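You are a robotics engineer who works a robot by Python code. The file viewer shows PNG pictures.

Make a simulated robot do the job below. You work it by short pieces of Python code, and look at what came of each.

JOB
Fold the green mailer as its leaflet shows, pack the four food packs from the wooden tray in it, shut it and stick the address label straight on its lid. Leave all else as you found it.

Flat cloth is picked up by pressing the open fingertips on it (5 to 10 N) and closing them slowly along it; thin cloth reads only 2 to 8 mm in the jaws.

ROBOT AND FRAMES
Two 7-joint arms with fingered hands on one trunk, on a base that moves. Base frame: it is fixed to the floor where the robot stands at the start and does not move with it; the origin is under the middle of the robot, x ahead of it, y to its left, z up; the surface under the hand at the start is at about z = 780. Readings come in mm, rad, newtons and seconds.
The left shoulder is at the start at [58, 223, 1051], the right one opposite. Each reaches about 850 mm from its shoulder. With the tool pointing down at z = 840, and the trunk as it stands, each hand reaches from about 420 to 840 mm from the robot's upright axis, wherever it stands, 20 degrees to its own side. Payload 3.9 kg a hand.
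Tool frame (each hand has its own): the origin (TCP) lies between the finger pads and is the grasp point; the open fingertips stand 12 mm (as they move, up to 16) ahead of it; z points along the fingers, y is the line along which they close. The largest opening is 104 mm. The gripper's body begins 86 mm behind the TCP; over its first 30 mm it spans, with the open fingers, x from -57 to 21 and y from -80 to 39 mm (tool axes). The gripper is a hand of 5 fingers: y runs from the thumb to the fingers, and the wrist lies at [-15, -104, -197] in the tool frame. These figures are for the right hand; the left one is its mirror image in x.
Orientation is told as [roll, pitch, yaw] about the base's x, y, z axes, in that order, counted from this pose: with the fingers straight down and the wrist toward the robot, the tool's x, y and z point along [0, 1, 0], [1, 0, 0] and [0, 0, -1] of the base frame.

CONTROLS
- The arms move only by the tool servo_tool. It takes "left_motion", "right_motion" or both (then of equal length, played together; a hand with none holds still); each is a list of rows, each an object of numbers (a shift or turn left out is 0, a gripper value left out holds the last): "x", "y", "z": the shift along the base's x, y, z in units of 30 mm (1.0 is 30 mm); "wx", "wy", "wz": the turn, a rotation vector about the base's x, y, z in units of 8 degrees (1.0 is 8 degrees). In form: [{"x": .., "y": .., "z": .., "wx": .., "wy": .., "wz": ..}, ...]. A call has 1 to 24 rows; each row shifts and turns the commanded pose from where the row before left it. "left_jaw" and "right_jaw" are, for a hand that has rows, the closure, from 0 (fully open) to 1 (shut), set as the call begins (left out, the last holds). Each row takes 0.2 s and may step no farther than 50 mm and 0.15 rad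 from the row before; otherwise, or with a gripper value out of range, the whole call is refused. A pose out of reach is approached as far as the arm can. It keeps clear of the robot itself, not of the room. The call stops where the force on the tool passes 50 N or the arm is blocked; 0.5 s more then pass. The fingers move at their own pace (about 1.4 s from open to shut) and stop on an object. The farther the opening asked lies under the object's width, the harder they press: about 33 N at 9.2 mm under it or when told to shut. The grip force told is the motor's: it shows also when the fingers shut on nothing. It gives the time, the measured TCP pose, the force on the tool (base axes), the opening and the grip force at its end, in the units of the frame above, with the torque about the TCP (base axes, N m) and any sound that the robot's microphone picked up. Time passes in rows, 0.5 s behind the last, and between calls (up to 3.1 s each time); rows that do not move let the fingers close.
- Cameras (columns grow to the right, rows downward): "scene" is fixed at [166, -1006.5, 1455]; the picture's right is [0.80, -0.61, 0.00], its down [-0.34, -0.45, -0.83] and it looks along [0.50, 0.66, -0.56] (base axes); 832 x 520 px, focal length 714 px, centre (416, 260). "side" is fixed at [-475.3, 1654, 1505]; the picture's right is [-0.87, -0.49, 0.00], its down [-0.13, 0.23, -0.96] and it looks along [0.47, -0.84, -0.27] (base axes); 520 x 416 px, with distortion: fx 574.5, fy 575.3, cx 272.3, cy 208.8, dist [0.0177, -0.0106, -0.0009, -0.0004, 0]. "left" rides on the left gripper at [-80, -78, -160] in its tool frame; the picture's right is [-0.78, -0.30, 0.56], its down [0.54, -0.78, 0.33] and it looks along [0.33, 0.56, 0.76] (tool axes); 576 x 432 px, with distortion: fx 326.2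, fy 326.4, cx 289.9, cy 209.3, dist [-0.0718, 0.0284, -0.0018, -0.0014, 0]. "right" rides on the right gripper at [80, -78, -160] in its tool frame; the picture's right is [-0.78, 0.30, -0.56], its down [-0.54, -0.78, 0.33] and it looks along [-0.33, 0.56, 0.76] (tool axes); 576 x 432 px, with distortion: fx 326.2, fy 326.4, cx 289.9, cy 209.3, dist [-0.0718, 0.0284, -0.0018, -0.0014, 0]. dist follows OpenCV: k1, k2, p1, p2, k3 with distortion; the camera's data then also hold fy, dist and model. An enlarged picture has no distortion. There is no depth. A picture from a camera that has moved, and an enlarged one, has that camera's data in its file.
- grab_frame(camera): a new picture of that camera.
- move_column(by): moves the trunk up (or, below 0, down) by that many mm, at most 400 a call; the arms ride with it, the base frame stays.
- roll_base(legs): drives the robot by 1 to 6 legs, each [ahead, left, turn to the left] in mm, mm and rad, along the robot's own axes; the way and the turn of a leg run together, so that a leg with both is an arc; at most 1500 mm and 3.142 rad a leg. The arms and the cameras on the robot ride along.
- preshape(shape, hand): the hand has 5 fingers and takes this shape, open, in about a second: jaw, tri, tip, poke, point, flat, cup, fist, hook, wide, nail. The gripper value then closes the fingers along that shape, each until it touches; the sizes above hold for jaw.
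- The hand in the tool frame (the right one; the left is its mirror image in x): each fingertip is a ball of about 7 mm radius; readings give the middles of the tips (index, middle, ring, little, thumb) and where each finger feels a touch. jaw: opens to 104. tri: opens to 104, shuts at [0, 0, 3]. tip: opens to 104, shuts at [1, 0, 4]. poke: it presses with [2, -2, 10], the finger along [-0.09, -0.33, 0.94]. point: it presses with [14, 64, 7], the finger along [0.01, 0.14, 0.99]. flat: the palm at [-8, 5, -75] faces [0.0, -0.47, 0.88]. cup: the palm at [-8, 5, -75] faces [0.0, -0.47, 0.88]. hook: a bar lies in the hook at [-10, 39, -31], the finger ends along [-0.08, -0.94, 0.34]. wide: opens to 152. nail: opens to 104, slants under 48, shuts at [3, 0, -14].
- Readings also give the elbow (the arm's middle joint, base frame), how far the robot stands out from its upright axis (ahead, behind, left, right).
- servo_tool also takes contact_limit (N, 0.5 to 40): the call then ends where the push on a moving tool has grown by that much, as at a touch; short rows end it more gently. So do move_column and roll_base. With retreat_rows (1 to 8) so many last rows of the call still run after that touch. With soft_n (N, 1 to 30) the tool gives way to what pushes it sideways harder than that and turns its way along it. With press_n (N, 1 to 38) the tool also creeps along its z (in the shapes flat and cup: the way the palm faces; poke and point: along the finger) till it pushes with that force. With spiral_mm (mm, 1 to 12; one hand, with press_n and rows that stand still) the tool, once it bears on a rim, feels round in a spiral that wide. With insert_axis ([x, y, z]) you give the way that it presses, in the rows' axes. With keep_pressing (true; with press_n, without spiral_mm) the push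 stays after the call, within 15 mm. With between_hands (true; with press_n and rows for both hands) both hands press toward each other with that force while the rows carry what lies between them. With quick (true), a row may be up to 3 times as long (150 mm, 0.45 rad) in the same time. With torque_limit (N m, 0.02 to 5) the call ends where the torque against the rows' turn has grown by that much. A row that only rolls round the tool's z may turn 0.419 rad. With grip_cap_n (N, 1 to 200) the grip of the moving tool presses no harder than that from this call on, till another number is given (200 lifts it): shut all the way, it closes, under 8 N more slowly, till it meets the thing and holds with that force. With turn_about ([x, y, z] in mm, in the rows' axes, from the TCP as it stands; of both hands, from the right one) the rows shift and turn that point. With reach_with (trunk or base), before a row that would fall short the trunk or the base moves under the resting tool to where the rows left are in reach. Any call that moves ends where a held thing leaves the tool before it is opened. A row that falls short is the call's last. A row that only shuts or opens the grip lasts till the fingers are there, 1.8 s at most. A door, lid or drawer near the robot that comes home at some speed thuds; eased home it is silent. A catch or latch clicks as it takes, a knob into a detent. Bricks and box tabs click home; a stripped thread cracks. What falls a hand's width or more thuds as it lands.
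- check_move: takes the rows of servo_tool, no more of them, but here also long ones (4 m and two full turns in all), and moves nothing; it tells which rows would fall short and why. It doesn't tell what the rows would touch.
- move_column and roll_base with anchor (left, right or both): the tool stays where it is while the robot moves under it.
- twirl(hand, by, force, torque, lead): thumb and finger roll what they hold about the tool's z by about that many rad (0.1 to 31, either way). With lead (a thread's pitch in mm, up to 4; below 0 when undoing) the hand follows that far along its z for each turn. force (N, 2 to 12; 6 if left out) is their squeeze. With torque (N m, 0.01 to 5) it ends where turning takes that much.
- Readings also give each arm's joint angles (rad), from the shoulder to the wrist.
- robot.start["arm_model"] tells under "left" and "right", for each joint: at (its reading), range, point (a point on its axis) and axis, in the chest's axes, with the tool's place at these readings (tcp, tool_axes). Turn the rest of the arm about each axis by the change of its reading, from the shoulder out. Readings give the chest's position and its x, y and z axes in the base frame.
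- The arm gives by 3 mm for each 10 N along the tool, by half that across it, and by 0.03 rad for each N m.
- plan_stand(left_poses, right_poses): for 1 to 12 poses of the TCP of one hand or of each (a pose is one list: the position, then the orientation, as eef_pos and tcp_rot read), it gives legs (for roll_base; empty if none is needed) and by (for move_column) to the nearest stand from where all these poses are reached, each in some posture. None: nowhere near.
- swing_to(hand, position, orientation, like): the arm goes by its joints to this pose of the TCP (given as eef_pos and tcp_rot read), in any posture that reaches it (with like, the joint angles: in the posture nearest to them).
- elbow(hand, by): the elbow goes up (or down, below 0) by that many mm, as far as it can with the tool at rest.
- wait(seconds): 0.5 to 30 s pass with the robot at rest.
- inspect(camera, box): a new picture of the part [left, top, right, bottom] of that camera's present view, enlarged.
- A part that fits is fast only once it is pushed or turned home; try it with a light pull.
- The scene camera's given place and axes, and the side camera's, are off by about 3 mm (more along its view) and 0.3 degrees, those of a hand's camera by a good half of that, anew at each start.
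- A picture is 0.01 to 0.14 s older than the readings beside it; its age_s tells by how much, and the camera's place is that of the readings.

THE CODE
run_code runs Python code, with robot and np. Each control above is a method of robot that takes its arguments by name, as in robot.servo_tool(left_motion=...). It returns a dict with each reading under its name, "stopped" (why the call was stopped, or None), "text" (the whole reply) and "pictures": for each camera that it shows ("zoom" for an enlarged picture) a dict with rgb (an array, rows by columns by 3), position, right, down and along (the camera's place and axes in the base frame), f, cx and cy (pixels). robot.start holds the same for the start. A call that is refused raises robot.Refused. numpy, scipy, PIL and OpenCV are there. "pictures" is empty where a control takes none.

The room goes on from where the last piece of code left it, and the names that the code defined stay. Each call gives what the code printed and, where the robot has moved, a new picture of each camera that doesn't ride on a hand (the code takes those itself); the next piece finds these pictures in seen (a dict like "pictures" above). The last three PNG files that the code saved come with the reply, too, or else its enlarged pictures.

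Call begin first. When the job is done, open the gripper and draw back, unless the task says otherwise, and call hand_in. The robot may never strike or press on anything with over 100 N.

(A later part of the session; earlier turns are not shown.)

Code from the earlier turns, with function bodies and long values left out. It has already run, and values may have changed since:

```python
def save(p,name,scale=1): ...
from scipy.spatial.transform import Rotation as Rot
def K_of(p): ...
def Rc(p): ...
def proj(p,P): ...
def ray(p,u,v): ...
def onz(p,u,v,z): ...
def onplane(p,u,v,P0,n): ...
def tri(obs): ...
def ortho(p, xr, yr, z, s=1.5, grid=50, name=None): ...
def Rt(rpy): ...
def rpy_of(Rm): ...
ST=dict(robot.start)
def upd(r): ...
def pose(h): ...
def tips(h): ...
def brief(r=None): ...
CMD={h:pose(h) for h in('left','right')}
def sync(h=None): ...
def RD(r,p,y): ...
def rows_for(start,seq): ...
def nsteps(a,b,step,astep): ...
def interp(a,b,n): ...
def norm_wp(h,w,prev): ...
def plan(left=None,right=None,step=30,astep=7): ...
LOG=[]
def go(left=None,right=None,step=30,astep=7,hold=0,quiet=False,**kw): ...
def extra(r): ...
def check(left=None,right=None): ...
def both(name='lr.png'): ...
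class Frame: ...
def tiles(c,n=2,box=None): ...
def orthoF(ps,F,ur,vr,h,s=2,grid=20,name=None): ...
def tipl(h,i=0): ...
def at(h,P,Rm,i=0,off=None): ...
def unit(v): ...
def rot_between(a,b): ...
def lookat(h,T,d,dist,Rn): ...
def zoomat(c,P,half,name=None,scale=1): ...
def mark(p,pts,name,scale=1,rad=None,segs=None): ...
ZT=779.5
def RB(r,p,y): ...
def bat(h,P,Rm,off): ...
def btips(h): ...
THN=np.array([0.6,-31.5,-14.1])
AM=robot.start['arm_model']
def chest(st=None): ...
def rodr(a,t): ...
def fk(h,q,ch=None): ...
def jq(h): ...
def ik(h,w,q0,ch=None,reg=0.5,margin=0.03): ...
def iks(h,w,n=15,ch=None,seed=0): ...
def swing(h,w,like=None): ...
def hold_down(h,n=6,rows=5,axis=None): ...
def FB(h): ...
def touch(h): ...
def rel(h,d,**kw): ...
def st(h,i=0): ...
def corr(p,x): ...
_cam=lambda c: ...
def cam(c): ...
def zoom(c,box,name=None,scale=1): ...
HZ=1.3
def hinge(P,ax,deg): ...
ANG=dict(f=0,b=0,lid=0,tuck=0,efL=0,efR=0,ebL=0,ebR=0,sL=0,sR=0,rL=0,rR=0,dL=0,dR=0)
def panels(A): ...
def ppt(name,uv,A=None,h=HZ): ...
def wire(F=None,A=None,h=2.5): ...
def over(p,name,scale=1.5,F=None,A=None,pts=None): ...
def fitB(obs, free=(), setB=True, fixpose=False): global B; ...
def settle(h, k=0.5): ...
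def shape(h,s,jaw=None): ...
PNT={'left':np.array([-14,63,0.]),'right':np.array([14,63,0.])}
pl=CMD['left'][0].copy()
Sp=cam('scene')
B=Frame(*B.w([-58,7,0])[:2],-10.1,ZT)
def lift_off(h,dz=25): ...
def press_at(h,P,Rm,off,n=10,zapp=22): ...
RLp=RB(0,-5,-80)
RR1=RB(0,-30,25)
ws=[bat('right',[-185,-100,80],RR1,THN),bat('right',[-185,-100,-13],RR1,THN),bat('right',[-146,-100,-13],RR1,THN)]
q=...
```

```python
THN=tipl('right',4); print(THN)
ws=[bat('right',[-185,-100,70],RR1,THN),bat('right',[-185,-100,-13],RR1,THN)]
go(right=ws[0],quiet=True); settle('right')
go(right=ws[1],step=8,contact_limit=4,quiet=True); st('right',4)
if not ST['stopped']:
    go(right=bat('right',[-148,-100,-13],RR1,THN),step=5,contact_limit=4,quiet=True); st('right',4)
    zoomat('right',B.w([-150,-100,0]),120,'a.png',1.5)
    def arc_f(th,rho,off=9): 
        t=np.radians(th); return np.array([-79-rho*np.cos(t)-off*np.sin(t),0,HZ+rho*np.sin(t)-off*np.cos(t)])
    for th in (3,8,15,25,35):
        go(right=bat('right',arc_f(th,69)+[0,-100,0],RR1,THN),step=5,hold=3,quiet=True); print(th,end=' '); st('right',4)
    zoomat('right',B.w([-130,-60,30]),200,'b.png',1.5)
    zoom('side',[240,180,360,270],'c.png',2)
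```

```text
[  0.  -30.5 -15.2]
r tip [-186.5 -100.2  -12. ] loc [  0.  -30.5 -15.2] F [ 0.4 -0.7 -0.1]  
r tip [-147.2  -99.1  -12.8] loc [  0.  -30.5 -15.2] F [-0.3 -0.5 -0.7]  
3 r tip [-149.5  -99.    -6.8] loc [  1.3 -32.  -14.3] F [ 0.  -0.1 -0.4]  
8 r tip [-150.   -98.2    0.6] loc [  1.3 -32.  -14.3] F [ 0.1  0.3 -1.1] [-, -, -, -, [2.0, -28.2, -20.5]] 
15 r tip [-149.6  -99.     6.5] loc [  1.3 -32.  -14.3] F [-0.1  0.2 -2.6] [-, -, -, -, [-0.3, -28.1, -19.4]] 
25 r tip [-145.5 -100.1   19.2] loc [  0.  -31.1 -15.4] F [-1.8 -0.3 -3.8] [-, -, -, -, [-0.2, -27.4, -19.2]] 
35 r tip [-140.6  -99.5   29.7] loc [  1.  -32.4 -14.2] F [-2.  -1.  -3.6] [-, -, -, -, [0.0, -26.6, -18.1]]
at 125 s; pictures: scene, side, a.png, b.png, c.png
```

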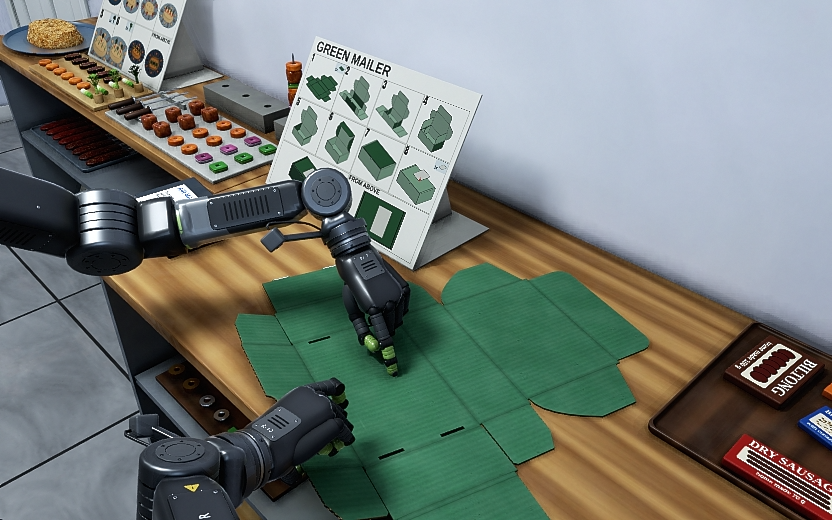

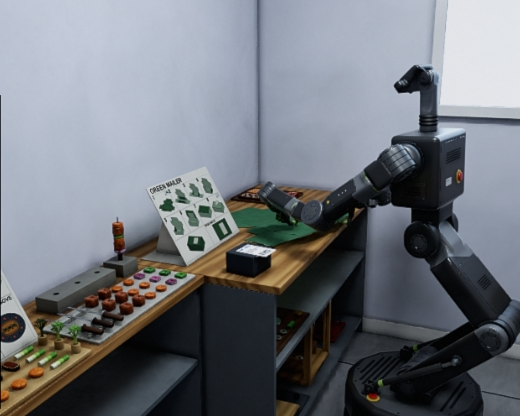

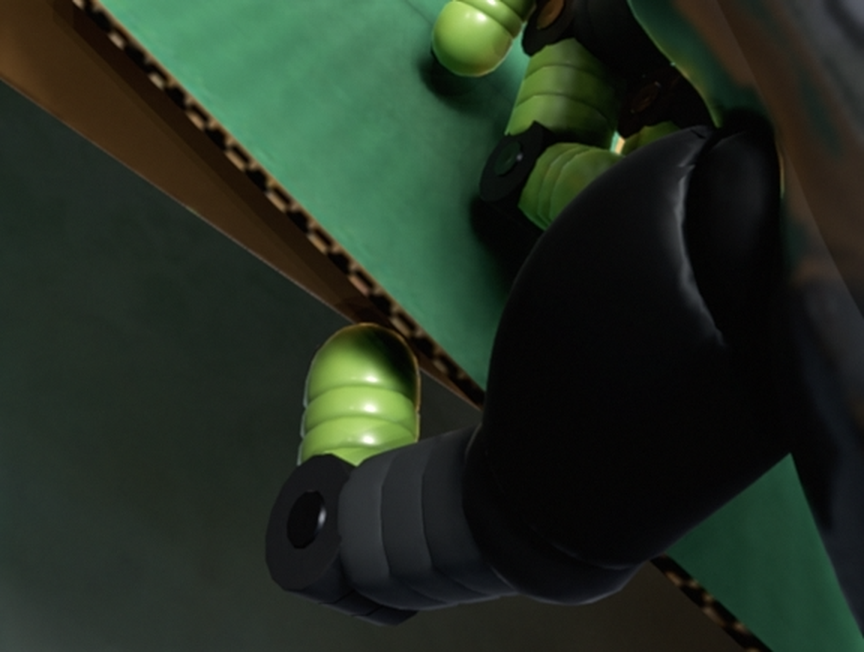

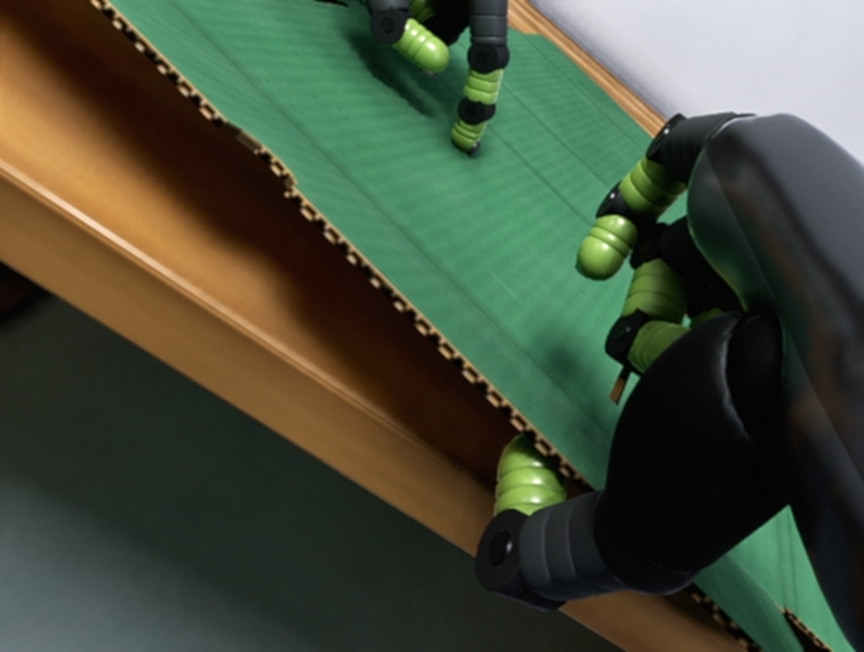

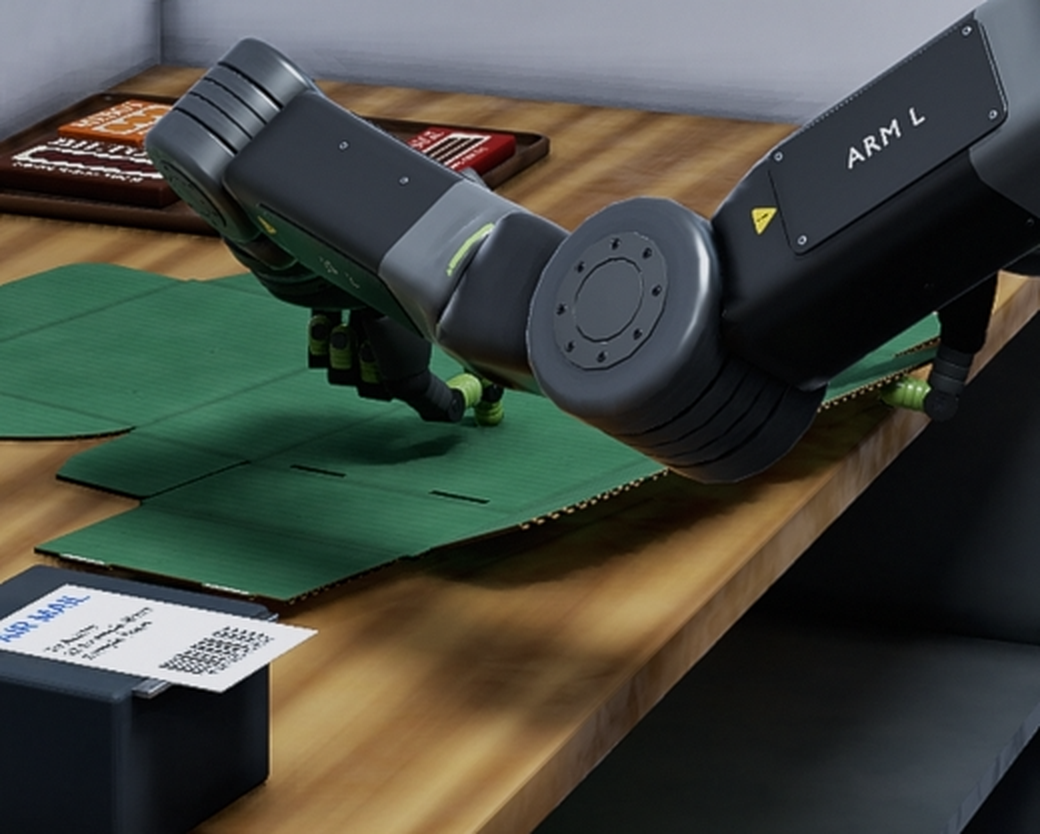

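```python
for th in (25,18,13):
    go(right=bat('right',arc_f(th,69)+[0,-100,0],RR1,THN),step=5,hold=3,quiet=True); print(th,end=' '); st('right',4)
hold_down('left',18,rows=5,axis=[0,0,-1])
RR2=RB(0,-25,5)
ws=[bat('right',arc_f(th,65)+[0,-24,0],RR2,THN) for th in (20,45,70,90,115)]
print(check(right=ws))
Sp=cam('scene'); ANG['f']=12; over(Sp,'a.png')
```

```text
25 r tip [-144.5  -98.7   19.5] loc [  1. -30. -14.] F [ 0.2 -0.6 -3.3] [-, -, -, -, [-0.4, -27.2, -18.6]] 
18 r tip [-146.5  -98.7   11.6] loc [  1. -30. -14.] F [ 0.5 -0.3 -1.7] [-, -, -, -, [-0.2, -27.5, -19.2]] 
13 r tip [-147.6  -98.3    4.9] loc [  1. -30. -14.] F [-0.  -0.3 -0.7] [-, -, -, -, [-0.2, -27.2, -20.6]] 
hold left [20.5  8.9  7.8] [0.73, 1.41, 15.47] left_mean force: [0.73, 1.41, 15.47] | left_still pressing with: 18 | left_touch: [[-15.6, 64.8, 3.7], -, -, -, -] | right_mean force: [0.26, -0.4, -0.84] | right_touch: [-, -, -, -, [1.3, -27.1, -19.4]]
every row is in reach
right fingertips at the last pose, as now bent (base frame): [[544.0, -442.0, 867.0], [497.0, -448.0, 883.0], [490.0, -464.0, 889.0], [485.0, -474.0, 895.0], [487.0, -437.0, 841.0]]
at 131 s; pictures: scene, side, a.png
```

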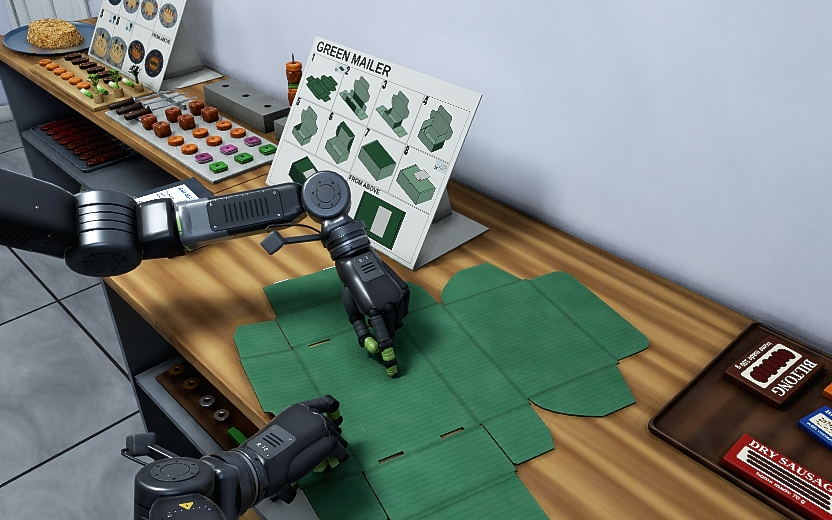

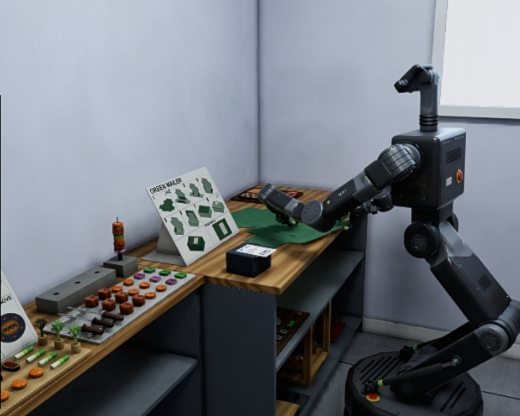

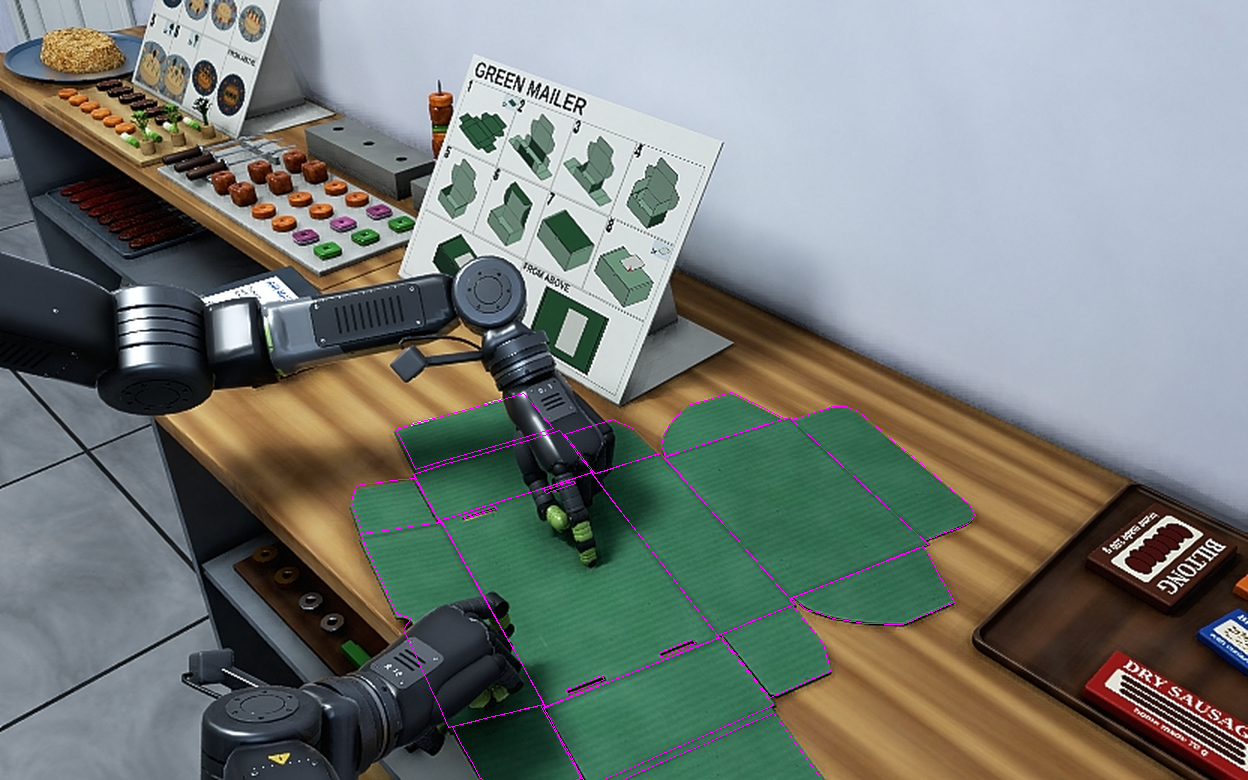

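```python
go(right=[bat('right',arc_f(26,66)+[0,-100,0],RR1,THN),bat('right',arc_f(28,65)+[0,-24,0],RR2,THN)],step=8,astep=3,hold=2,quiet=True); st('right',4)
for th in (40,55,70,85,95):
    go(right=bat('right',arc_f(th,65)+[0,-24,0],RR2,THN),step=5,hold=3,quiet=True); print(th,end=' '); st('right',4); st('left')
    if ST['stopped'] or np.linalg.norm(FB('right'))>10: break
Sp=cam('scene'); ANG['f']=th; over(Sp,'a.png'); both()
```

```text
r tip [-141.9  -22.3   23.1] loc [  0.7 -30.7 -15.4] F [-1.6 -1.8 -3.6] [-, -, -, -, [0.4, -26.5, -17.7]] 
40 r tip [-136.8  -21.6   33.9] loc [  1.2 -31.6 -14.9] F [-1.7 -1.9 -4.8] [-, -, -, -, [1.3, -27.7, -17.5]] 
l tip [21.3 10.1  8. ] loc [-14.   61.8   0.4] F [ 0.3  1.6 17.6] [[-13.6, 62.8, 5.0], -, -, -, -] 
55 r tip [-126.2  -22.    47.1] loc [  1.2 -31.6 -14.9] F [-2.5 -1.4 -4.2] [-, -, -, -, [0.3, -26.6, -16.4]] 
l tip [21.5  7.8  7.2] loc [-14.2  63.2  -0.2] F [ 0.6  0.7 16.8] [[-17.1, 65.6, 3.8], -, -, -, -] 
70 r tip [-111.6  -20.9   57.1] loc [  0.8 -31.2 -14.5] F [-2.7 -0.6 -4.3] [-, -, -, -, [0.6, -25.7, -14.7]] 
l tip [21.2  8.8  7.3] loc [-14.4  62.4  -0.2] F [-0.2  0.8 17.7] [[-15.6, 64.6, 5.2], -, -, -, -] 
85 r tip [-97.3 -21.1  63.4] loc [  0.7 -31.9 -14.3] F [-3.7 -0.  -2.2] [-, -, -, -, [-1.8, -26.6, -5.2]] 
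l tip [21.3  8.1  7.9] loc [-14.6  62.9  -1. ] F [-0.1 -0.1 17.2] [[-18.1, 65.8, 3.5], -, -, -, -] 
95 r tip [-85.7 -21.   66. ] loc [  0.7 -31.9 -14.3] F [-4.3  0.9 -1.1] [-, -, -, -, [-1.9, -26.4, -5.9]] 
l tip [21.9  8.   6.8] loc [-14.1  63.4   0.3] F [ 0.6  0.1 17.5] [[-16.1, 64.6, 4.7], -, -, -, -]
at 143 s; pictures: scene, side, a.png, lr.png
```

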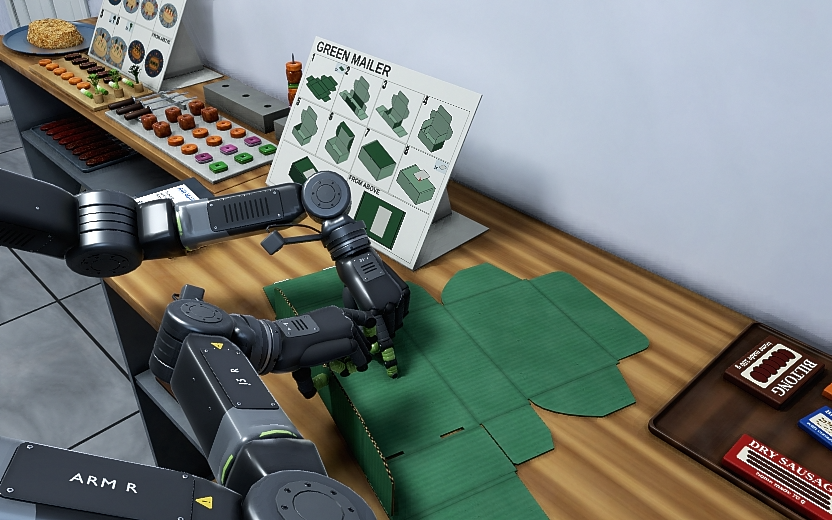

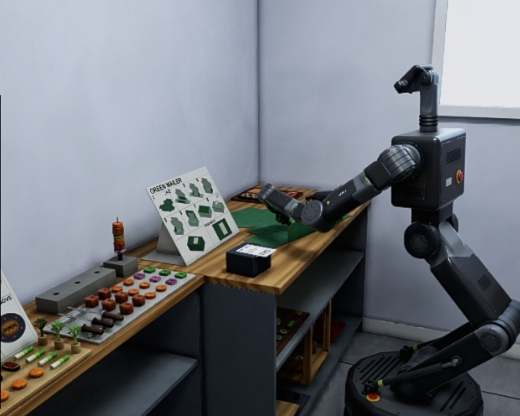

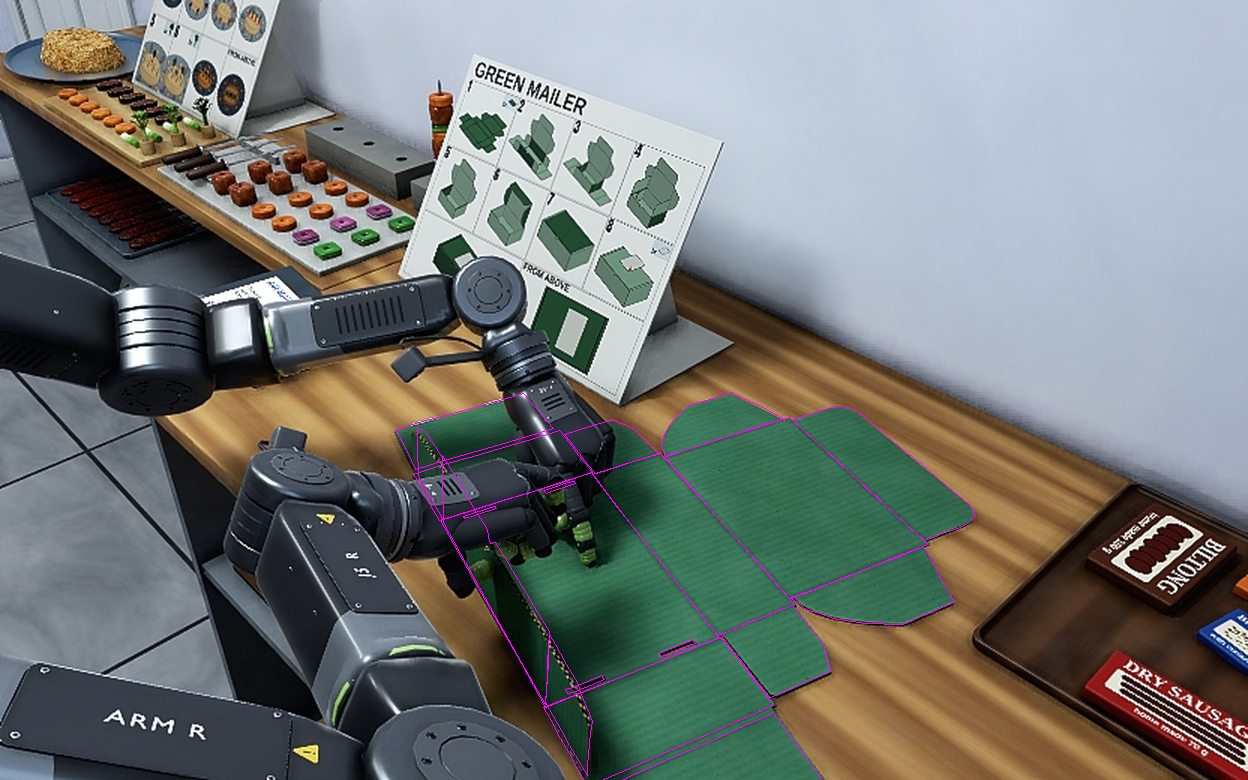

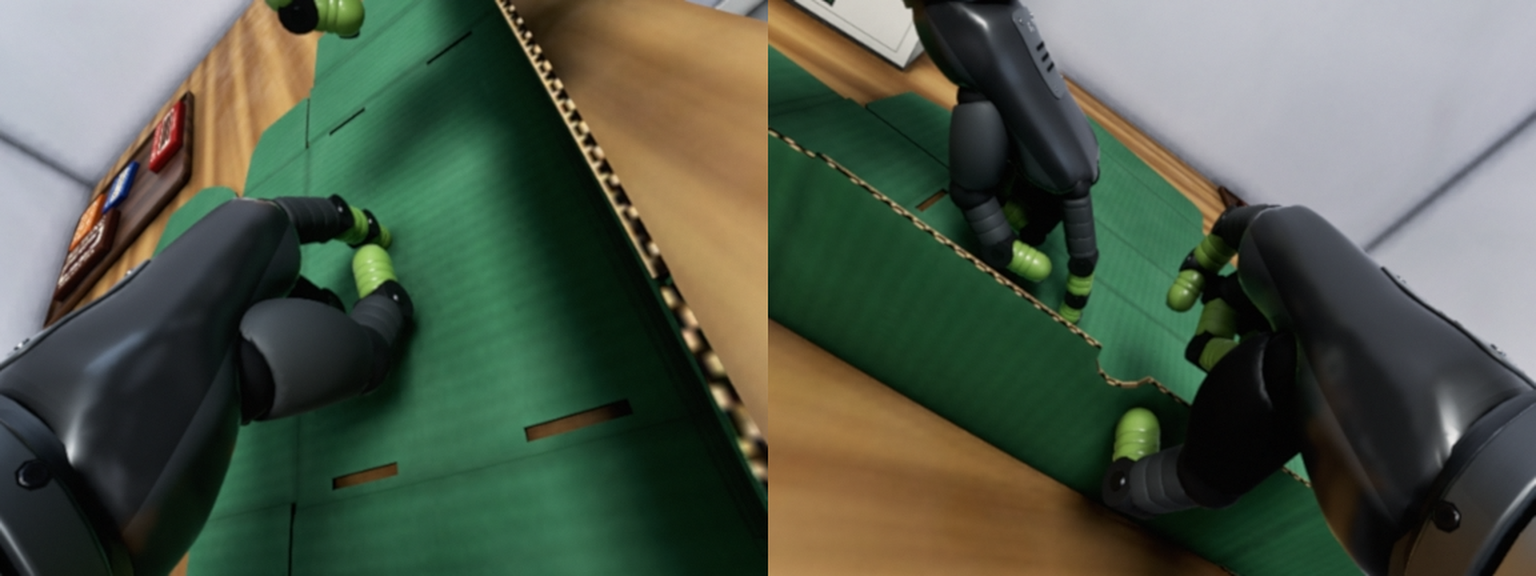

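```python
for th in (107,119):
    go(right=bat('right',arc_f(th,65)+[0,-24,0],RR2,THN),step=5,hold=3,quiet=True); print(th,end=' '); st('right',4)
    if ST['stopped'] or np.linalg.norm(FB('right'))>10: break
for th in (108,98,90,80):
    go(right=bat('right',arc_f(th,65)+[0,-24,0],RR2,THN),step=5,hold=3,quiet=True); print(th,end=' '); st('right',4)
Sp=cam('scene'); ANG['f']=90; over(Sp,'a.png')
```

```text
107 r tip [-71.5 -21.1  65.7] loc [  0.7 -31.9 -14.3] F [-4.2  0.5 -0.4] [-, -, -, -, [-3.0, -27.2, -6.2]] 
119 r tip [-57.7 -21.8  63.9] loc [  1.5 -30.9 -15.7] F [-4.3  0.2  0.5] [-, -, -, -, [-1.7, -25.7, -6.0]] 
108 r tip [-69.4 -24.3  65.1] loc [ -0.5 -32.2 -13.9] F [-2.   0.6  1.2] [-, -, -, -, [-3.6, -27.0, -6.1]] 
98 r tip [-80.7 -20.3  64.1] loc [  1.5 -32.5 -13.6] F [-1.5  0.3  0.5] [-, -, -, -, [-2.2, -27.6, -6.2]] 
90 r tip [-90.2 -21.6  63.3] loc [  1.5 -32.5 -13.6] F [-0.8 -0.1  0.1] [-, -, -, -, [-2.0, -27.1, -7.0]] 
80 r tip [-102.2  -22.7   61.5] loc [  1.5 -32.5 -13.6] F [-0.2  0.2  0.2]
at 152 s; pictures: scene, side, a.png
```

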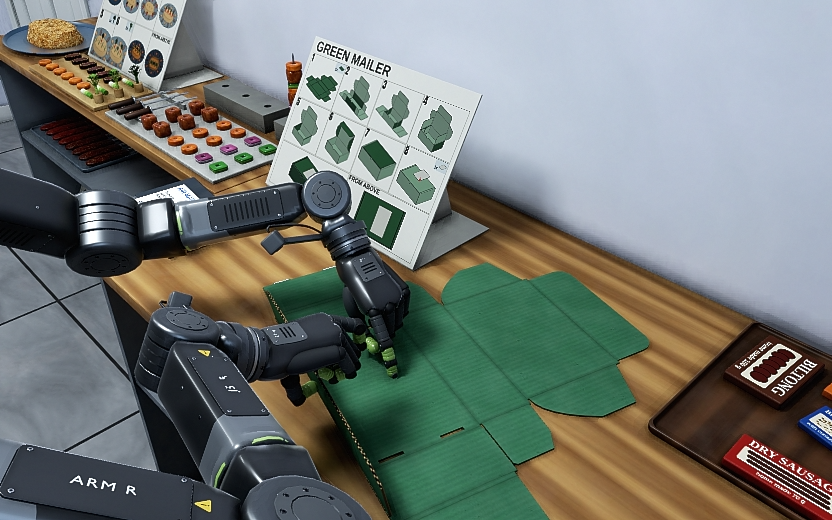

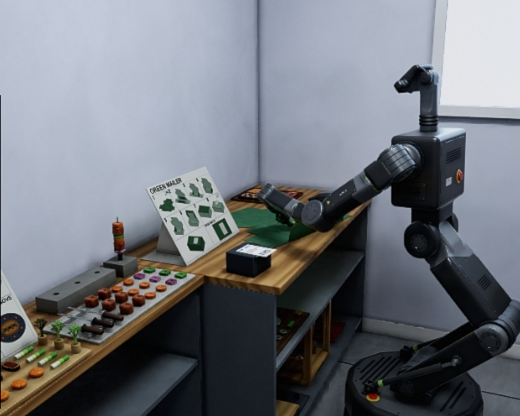

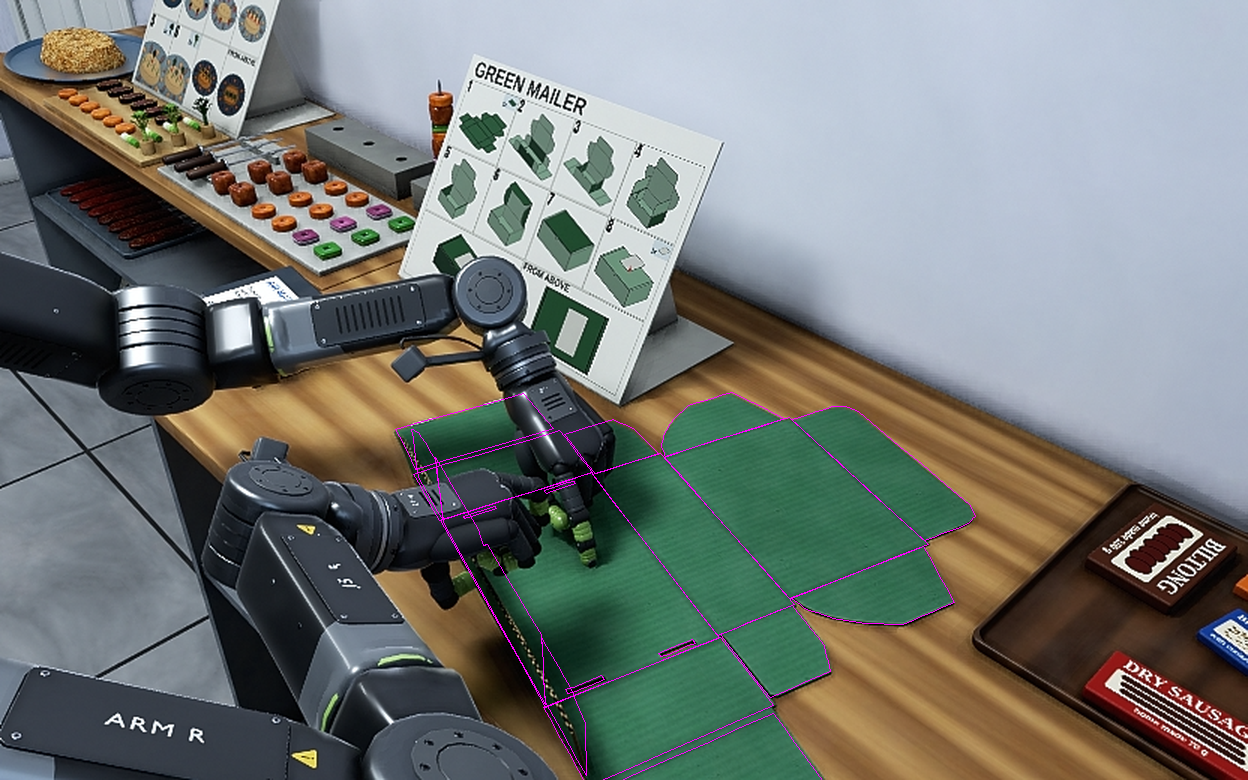

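```python
RR3=RB(0,-18,-5)
go(right=[bat('right',arc_f(th,65)+[0,-28,0],RR3,THN) for th in (90,100,110,120,129)],step=6,hold=3,quiet=True); st('right',4)
for k in range(3):
    r=upd(robot.wait(seconds=4)); st('right',4)
for th in (115,105,97,90,78):
    go(right=bat('right',arc_f(th,65)+[0,-28,0],RR3,THN),step=5,hold=3,quiet=True); print(th,end=' '); st('right',4)
go(right=bat('right',[-120,-60,120],RR3,THN),quiet=True)
z=zoom('scene',[250,330,470,520]); over(z,'a.png')
```

```text
r tip [-48.1 -25.7  58.1] loc [ -0.1 -31.6 -15.6] F [-4.7 -0.6  1.2] [-, -, -, -, [-2.9, -25.8, -5.4]] 
r tip [-46.3 -26.1  54.7] loc [  1.1 -32.6 -13.6] F [-3.7 -0.3  1.6] [-, -, -, -, [-1.5, -27.5, -6.2]] 
r tip [-46.1 -26.2  54.7] loc [  1.1 -32.6 -13.6] F [-2.5  0.1  1.6] [-, -, -, -, [-1.9, -26.7, -6.1]] 
r tip [-46.3 -26.3  54.5] loc [  1.1 -32.6 -13.6] F [-1.4  0.1  2.4] [-, -, -, -, [-2.1, -27.5, -6.6]] 
115 r tip [-61.1 -27.4  61.7] loc [  0.  -32.1 -14. ] F [-1.1  0.6  0.7] [-, -, -, -, [-2.9, -27.4, -6.5]] 
105 r tip [-72.3 -26.4  63.7] loc [  0.4 -32.4 -14.2] F [-0.4 -0.1  0.1]  
97 r tip [-81.8 -27.   65.7] loc [  0.4 -32.4 -14.2] F [-0.2 -0.2  0.3]  
90 r tip [-89.5 -25.9  63.1] loc [  0.4 -32.4 -14.2] F [-0.2 -0.1  0. ]  
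78 r tip [-103.1  -26.6   60.5] loc [  0.4 -32.4 -14.2] F [-0.5  0.1  0.1]
at 175 s; pictures: scene, side, a.png
```

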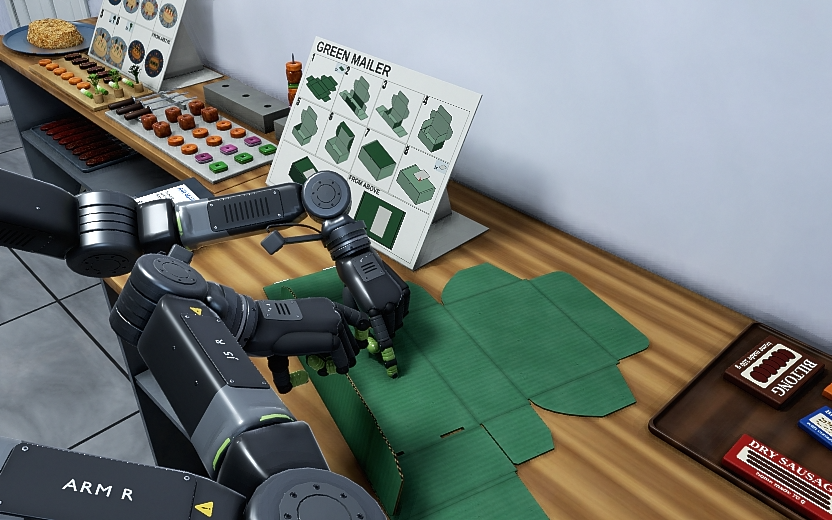

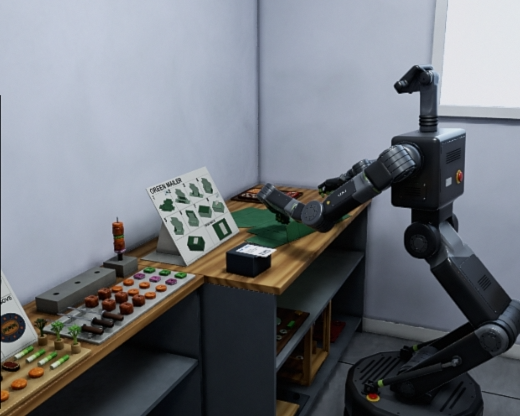

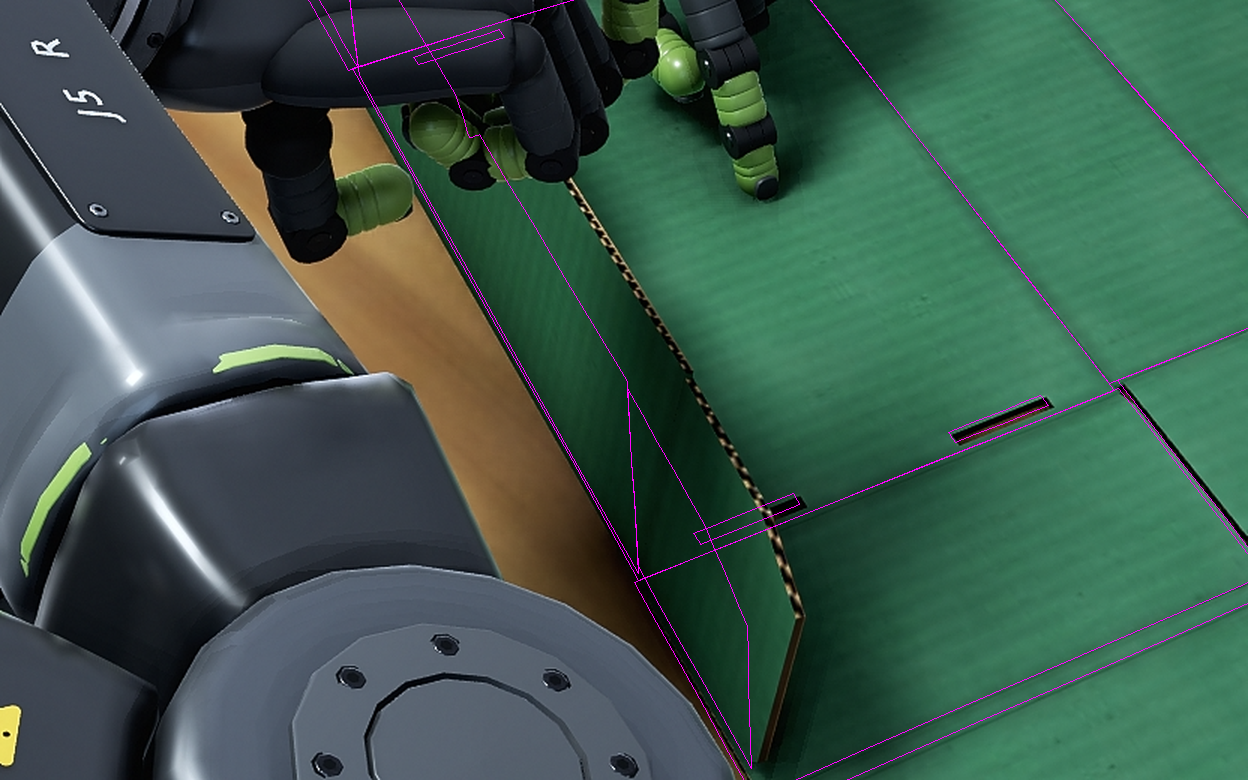

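```python
ANG['f']=106
def chest_at(x,y,hd,col):
    # col: trunk height relative to the start
    off=np.interp(col,[-175,0,90,216],[75,23.7,-8.6,-50]); pit=np.radians(np.interp(col,[-175,0,90,216],[21,9.7,3.6,0]))
    Rz=Rot.from_euler('z',hd).as_matrix(); return np.array([x,y,0])+Rz@np.array([off,0,1056+col]),Rz@Rot.from_euler('y',pit).as_matrix()
QN={'right':np.array([1.4,0.7,-1.7,1.6,0.3,-1.1,1.5]),'left':np.array([1.5,0.8,-1.5,1.6,0.6,-1.2,1.2])}
def evalp(h,ws,ch=None,q=None,show=True):
    q=QN[h] if q is None else q; rg=np.array(AM[h]['range']); worst=0
    for w in ws:
        q,e=ik(h,w,q,ch,reg=3); q,e=ik(h,w,q,ch); pts=fk(h,q,ch)[2]; m=np.min(np.minimum(q-rg[:,0],rg[:,1]-q)); worst=max(worst,e)
        if show: print('  ',h[0],'err',round(e,1),'marg',round(m,2),q.round(2).tolist(),'elb',pts[3].round(),'wr',pts[5].round())
    return worst
def arc_b(th,rho,off=9):
    t=np.radians(th); return np.array([79+rho*np.cos(t)+off*np.sin(t),0,HZ+rho*np.sin(t)-off*np.cos(t)])
def base_rot(P,phi):
    T=hinge([79,0,HZ],[0,1,0],phi); return (T@np.r_[P,1])[:3]
WR=[bat('right',[120,-60,9],RB(0,-5,80),PNT['right']),
    bat('right',arc_b(30,175)+[0,-165,0],RB(0,-50,85),PNT['right']),
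    bat('right',arc_b(60,175)+[0,-165,0],RB(0,-45,90),PNT['right']),
    bat('right',arc_b(90,175)+[0,-165,0],RB(0,-35,100),PNT['right']),
    bat('right',arc_b(100,66)+[0,-108,0],RB(-15,-25,100),PNT['right'])]
WL=[bat('left',[-79,30,62],RB(0,-15,0),[0,0,3]),bat('left',base_rot([-79,30,62],55),RB(0,20,0),[0,0,3]),bat('left',[-30,-100,9],RB(0,-5,-80),PNT['left'])]
for x,y,hd,col in [(70,-430,0.1,0),(60,-400,0.0,0),(70,-430,0.1,40)]:
    print(x,y,hd,col); ch=chest_at(x,y,hd,col); evalp('right',WR,ch); evalp('left',WL,ch)
print(RB(-15,-25,100)[:,2]@B.R)
```

```text
70 -430 0.1 0
   r err 0.0 marg 0.94 [1.19, 0.87, -1.01, 1.55, 1.64, -1.07, -0.63] elb [ 375. -862.  943.] wr [ 622. -689.  970.]
   r err 7.0 marg 0.09 [1.33, 0.51, -0.49, 0.13, 2.17, -1.64, -1.83] elb [ 441. -769.  952.] wr [ 706. -884.  862.]
   r err 0.0 marg 0.52 [1.08, 0.77, -0.46, 0.92, 2.25, -1.48, -1.41] elb [ 377. -844.  917.] wr [ 677. -878.  949.]
   r err 0.0 marg 0.48 [1.05, 0.92, -0.49, 1.29, 2.25, -1.53, -1.21] elb [ 348. -882.  934.] wr [ 637. -854. 1021.]
   r err 0.0 marg 0.87 [0.79, 0.96, -0.51, 1.63, 1.99, -1.1, -1.29] elb [ 307. -893.  901.] wr [ 583. -781.  956.]
   l err 0.0 marg 0.11 [1.49, 0.45, -1.52, 2.4, 0.45, -1.71, 1.52] elb [389. -46. 974.] wr [ 330. -341. 1008.]
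   l err 0.0 marg 0.17 [1.68, 0.13, -1.1, 1.4, 1.18, -1.83, 0.87] elb [ 432. -144. 1041.] wr [ 567. -383. 1169.]
   l err 0.0 marg 0.69 [1.15, 0.29, -1.05, 1.67, 1.38, -1.27, -0.53] elb [370. -96. 881.] wr [ 533. -335.  970.]
60 -400 0.0 0
   r err 0.0 marg 0.83 [1.21, 0.7, -0.95, 1.38, 1.62, -1.18, -0.76] elb [ 352. -821.  930.] wr [ 622. -689.  970.]
   r err 36.4 marg 0.09 [1.37, 0.44, -0.49, 0.13, 2.12, -1.61, -1.82] elb [ 409. -751.  958.] wr [ 673. -871.  872.]
   r err 0.0 marg 0.34 [1.32, 0.56, -0.51, 0.51, 2.12, -1.66, -1.54] elb [ 388. -787.  952.] wr [ 677. -878.  949.]
   r err 0.0 marg 0.33 [1.21, 0.74, -0.53, 1.04, 2.15, -1.68, -1.28] elb [ 345. -835.  940.] wr [ 637. -854. 1021.]
   r err 0.0 marg 0.75 [0.91, 0.79, -0.53, 1.45, 1.93, -1.25, -1.35] elb [ 296. -848.  888.] wr [ 583. -781.  956.]
   l err 0.0 marg 0.12 [1.48, 0.44, -1.52, 2.39, 0.45, -1.79, 1.58] elb [417. -53. 973.] wr [ 330. -341. 1008.]
   l err 0.0 marg 0.15 [1.67, 0.17, -1.09, 1.41, 1.16, -1.86, 0.92] elb [ 448. -137. 1038.] wr [ 567. -383. 1169.]
   l err 0.0 marg 0.74 [1.15, 0.34, -1.04, 1.69, 1.35, -1.24, -0.46] elb [389. -83. 883.] wr [ 533. -335.  970.]
70 -430 0.1 40
   r err 0.0 marg 0.98 [1.09, 0.8, -1.01, 1.44, 1.62, -1.03, -0.73] elb [ 364. -848.  966.] wr [ 622. -689.  970.]
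   r err 27.2 marg 0.09 [1.23, 0.49, -0.48, 0.13, 2.17, -1.59, -1.89] elb [ 423. -765.  977.] wr [ 684. -876.  871.]
   r err 0.0 marg 0.47 [1.06, 0.69, -0.48, 0.73, 2.21, -1.53, -1.54] elb [ 379. -823.  955.] wr [ 677. -878.  949.]
   r err 0.0 marg 0.47 [0.98, 0.87, -0.51, 1.19, 2.21, -1.54, -1.31] elb [ 340. -870.  962.] wr [ 637. -854. 1021.]
   r err 0.0 marg 0.9 [0.72, 0.89, -0.52, 1.52, 1.96, -1.1, -1.39] elb [ 298. -879.  924.] wr [ 583. -781.  956.]
   l err 0.0 marg 0.18 [1.35, 0.48, -1.59, 2.33, 0.32, -1.61, 1.51] elb [363. -40. 991.] wr [ 330. -341. 1008.]
   l err 0.0 marg 0.25 [1.57, 0.13, -1.14, 1.38, 1.12, -1.76, 0.84] elb [ 417. -144. 1060.] wr [ 567. -383. 1169.]
   l err 0.0 marg 0.68 [1.06, 0.28, -1.08, 1.57, 1.37, -1.21, -0.64] elb [ 350. -102.  910.] wr [ 533. -335.  970.]
[ 0.2  0.4 -0.9]
at 175 s; pictures: none, as the robot has not moved
```

```python
lift_off('left',30)
go(left=(B.w([-30,170,260]),RB(0,0,-45)),right=(B.w([-60,-200,260]),RB(0,0,30)))
def drive_to(x,y,hd):
    X,Y,H=ST['robot x, y, heading']; d=Rot.from_euler('z',-hd).as_matrix()[:2,:2]@np.array([x-X,y-Y]); legs=[]
    if abs(hd-H)>0.01: legs.append([0,0,float(hd-H)])
    if np.linalg.norm(d)>3: legs.append([float(d[0]),float(d[1]),0])
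    r=upd(robot.roll_base(legs=legs)); LOG.append(r['text']); print(r['robot x, y, heading'],r['stands out'],r['stopped'],extra(r))
    r=upd(robot.wait(seconds=0.5)); sync(); return r
def column(by):
    r=upd(robot.move_column(by=by)); r=upd(robot.wait(seconds=0.5)); sync(); print(r['chest position'],r['trunk travel left (down, up)'],r['stopped']); return r
drive_to(65,-425,0.08); column(-85)
shape('right','point'); shape('left','tri',0.6); brief()
Sp=cam('scene'); over(Sp,'a.png'); both()
```

```text
!! off left 11.7 2.5

L p=[ 551.9 -255.6 1038.1] rpy=[  0.2  -0.1 -55.2] F=[-0.6 -0.8  0.4] w=0.0 g=0.1 elb=[ 351.  -14. 1020.]
R p=[ 456.7 -612.8 1038.9] rpy=[-0.2  0.3 20.1] F=[0.6 0.4 0.5] w=47.5 g=0.1 elb=[ 165. -870. 1145.]
t=179.4 stopped=None
[63.2, -423.0, 0.087] [578.0, 386.0, 449.0, 572.0] None 
[83.1, -420.7, 1063.1] [-181.0, 210.0] None
right point 95.7 [[13.2, 63.0, 1.2], [-10.4, -7.1, -57.6], [-24.8, -10.2, -62.3], [-36.5, -9.9, -67.4], [16.9, 30.3, -27.1]]
left tri 42.3 [[-7.9, 28.5, 2.7], [9.5, 28.1, 3.6], [25.2, -7.2, -55.5], [36.8, -8.3, -61.9], [-0.2, -29.0, 2.7]]
L p=[ 568.5 -222.7  954.1] rpy=[  0.2  -0.1 -43.7] F=[ 0.7  0.4 -0.1] w=42.3 g=0.1 elb=[338.  -6. 932.]
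R p=[ 545.8 -590.5  953.2] rpy=[-0.1  0.2 31.5] F=[1.  0.6 0.3] w=95.7 g=0.1 elb=[ 345. -893.  998.]
t=190.5 stopped=None
at 191 s; pictures: scene, side, a.png, lr.png
```

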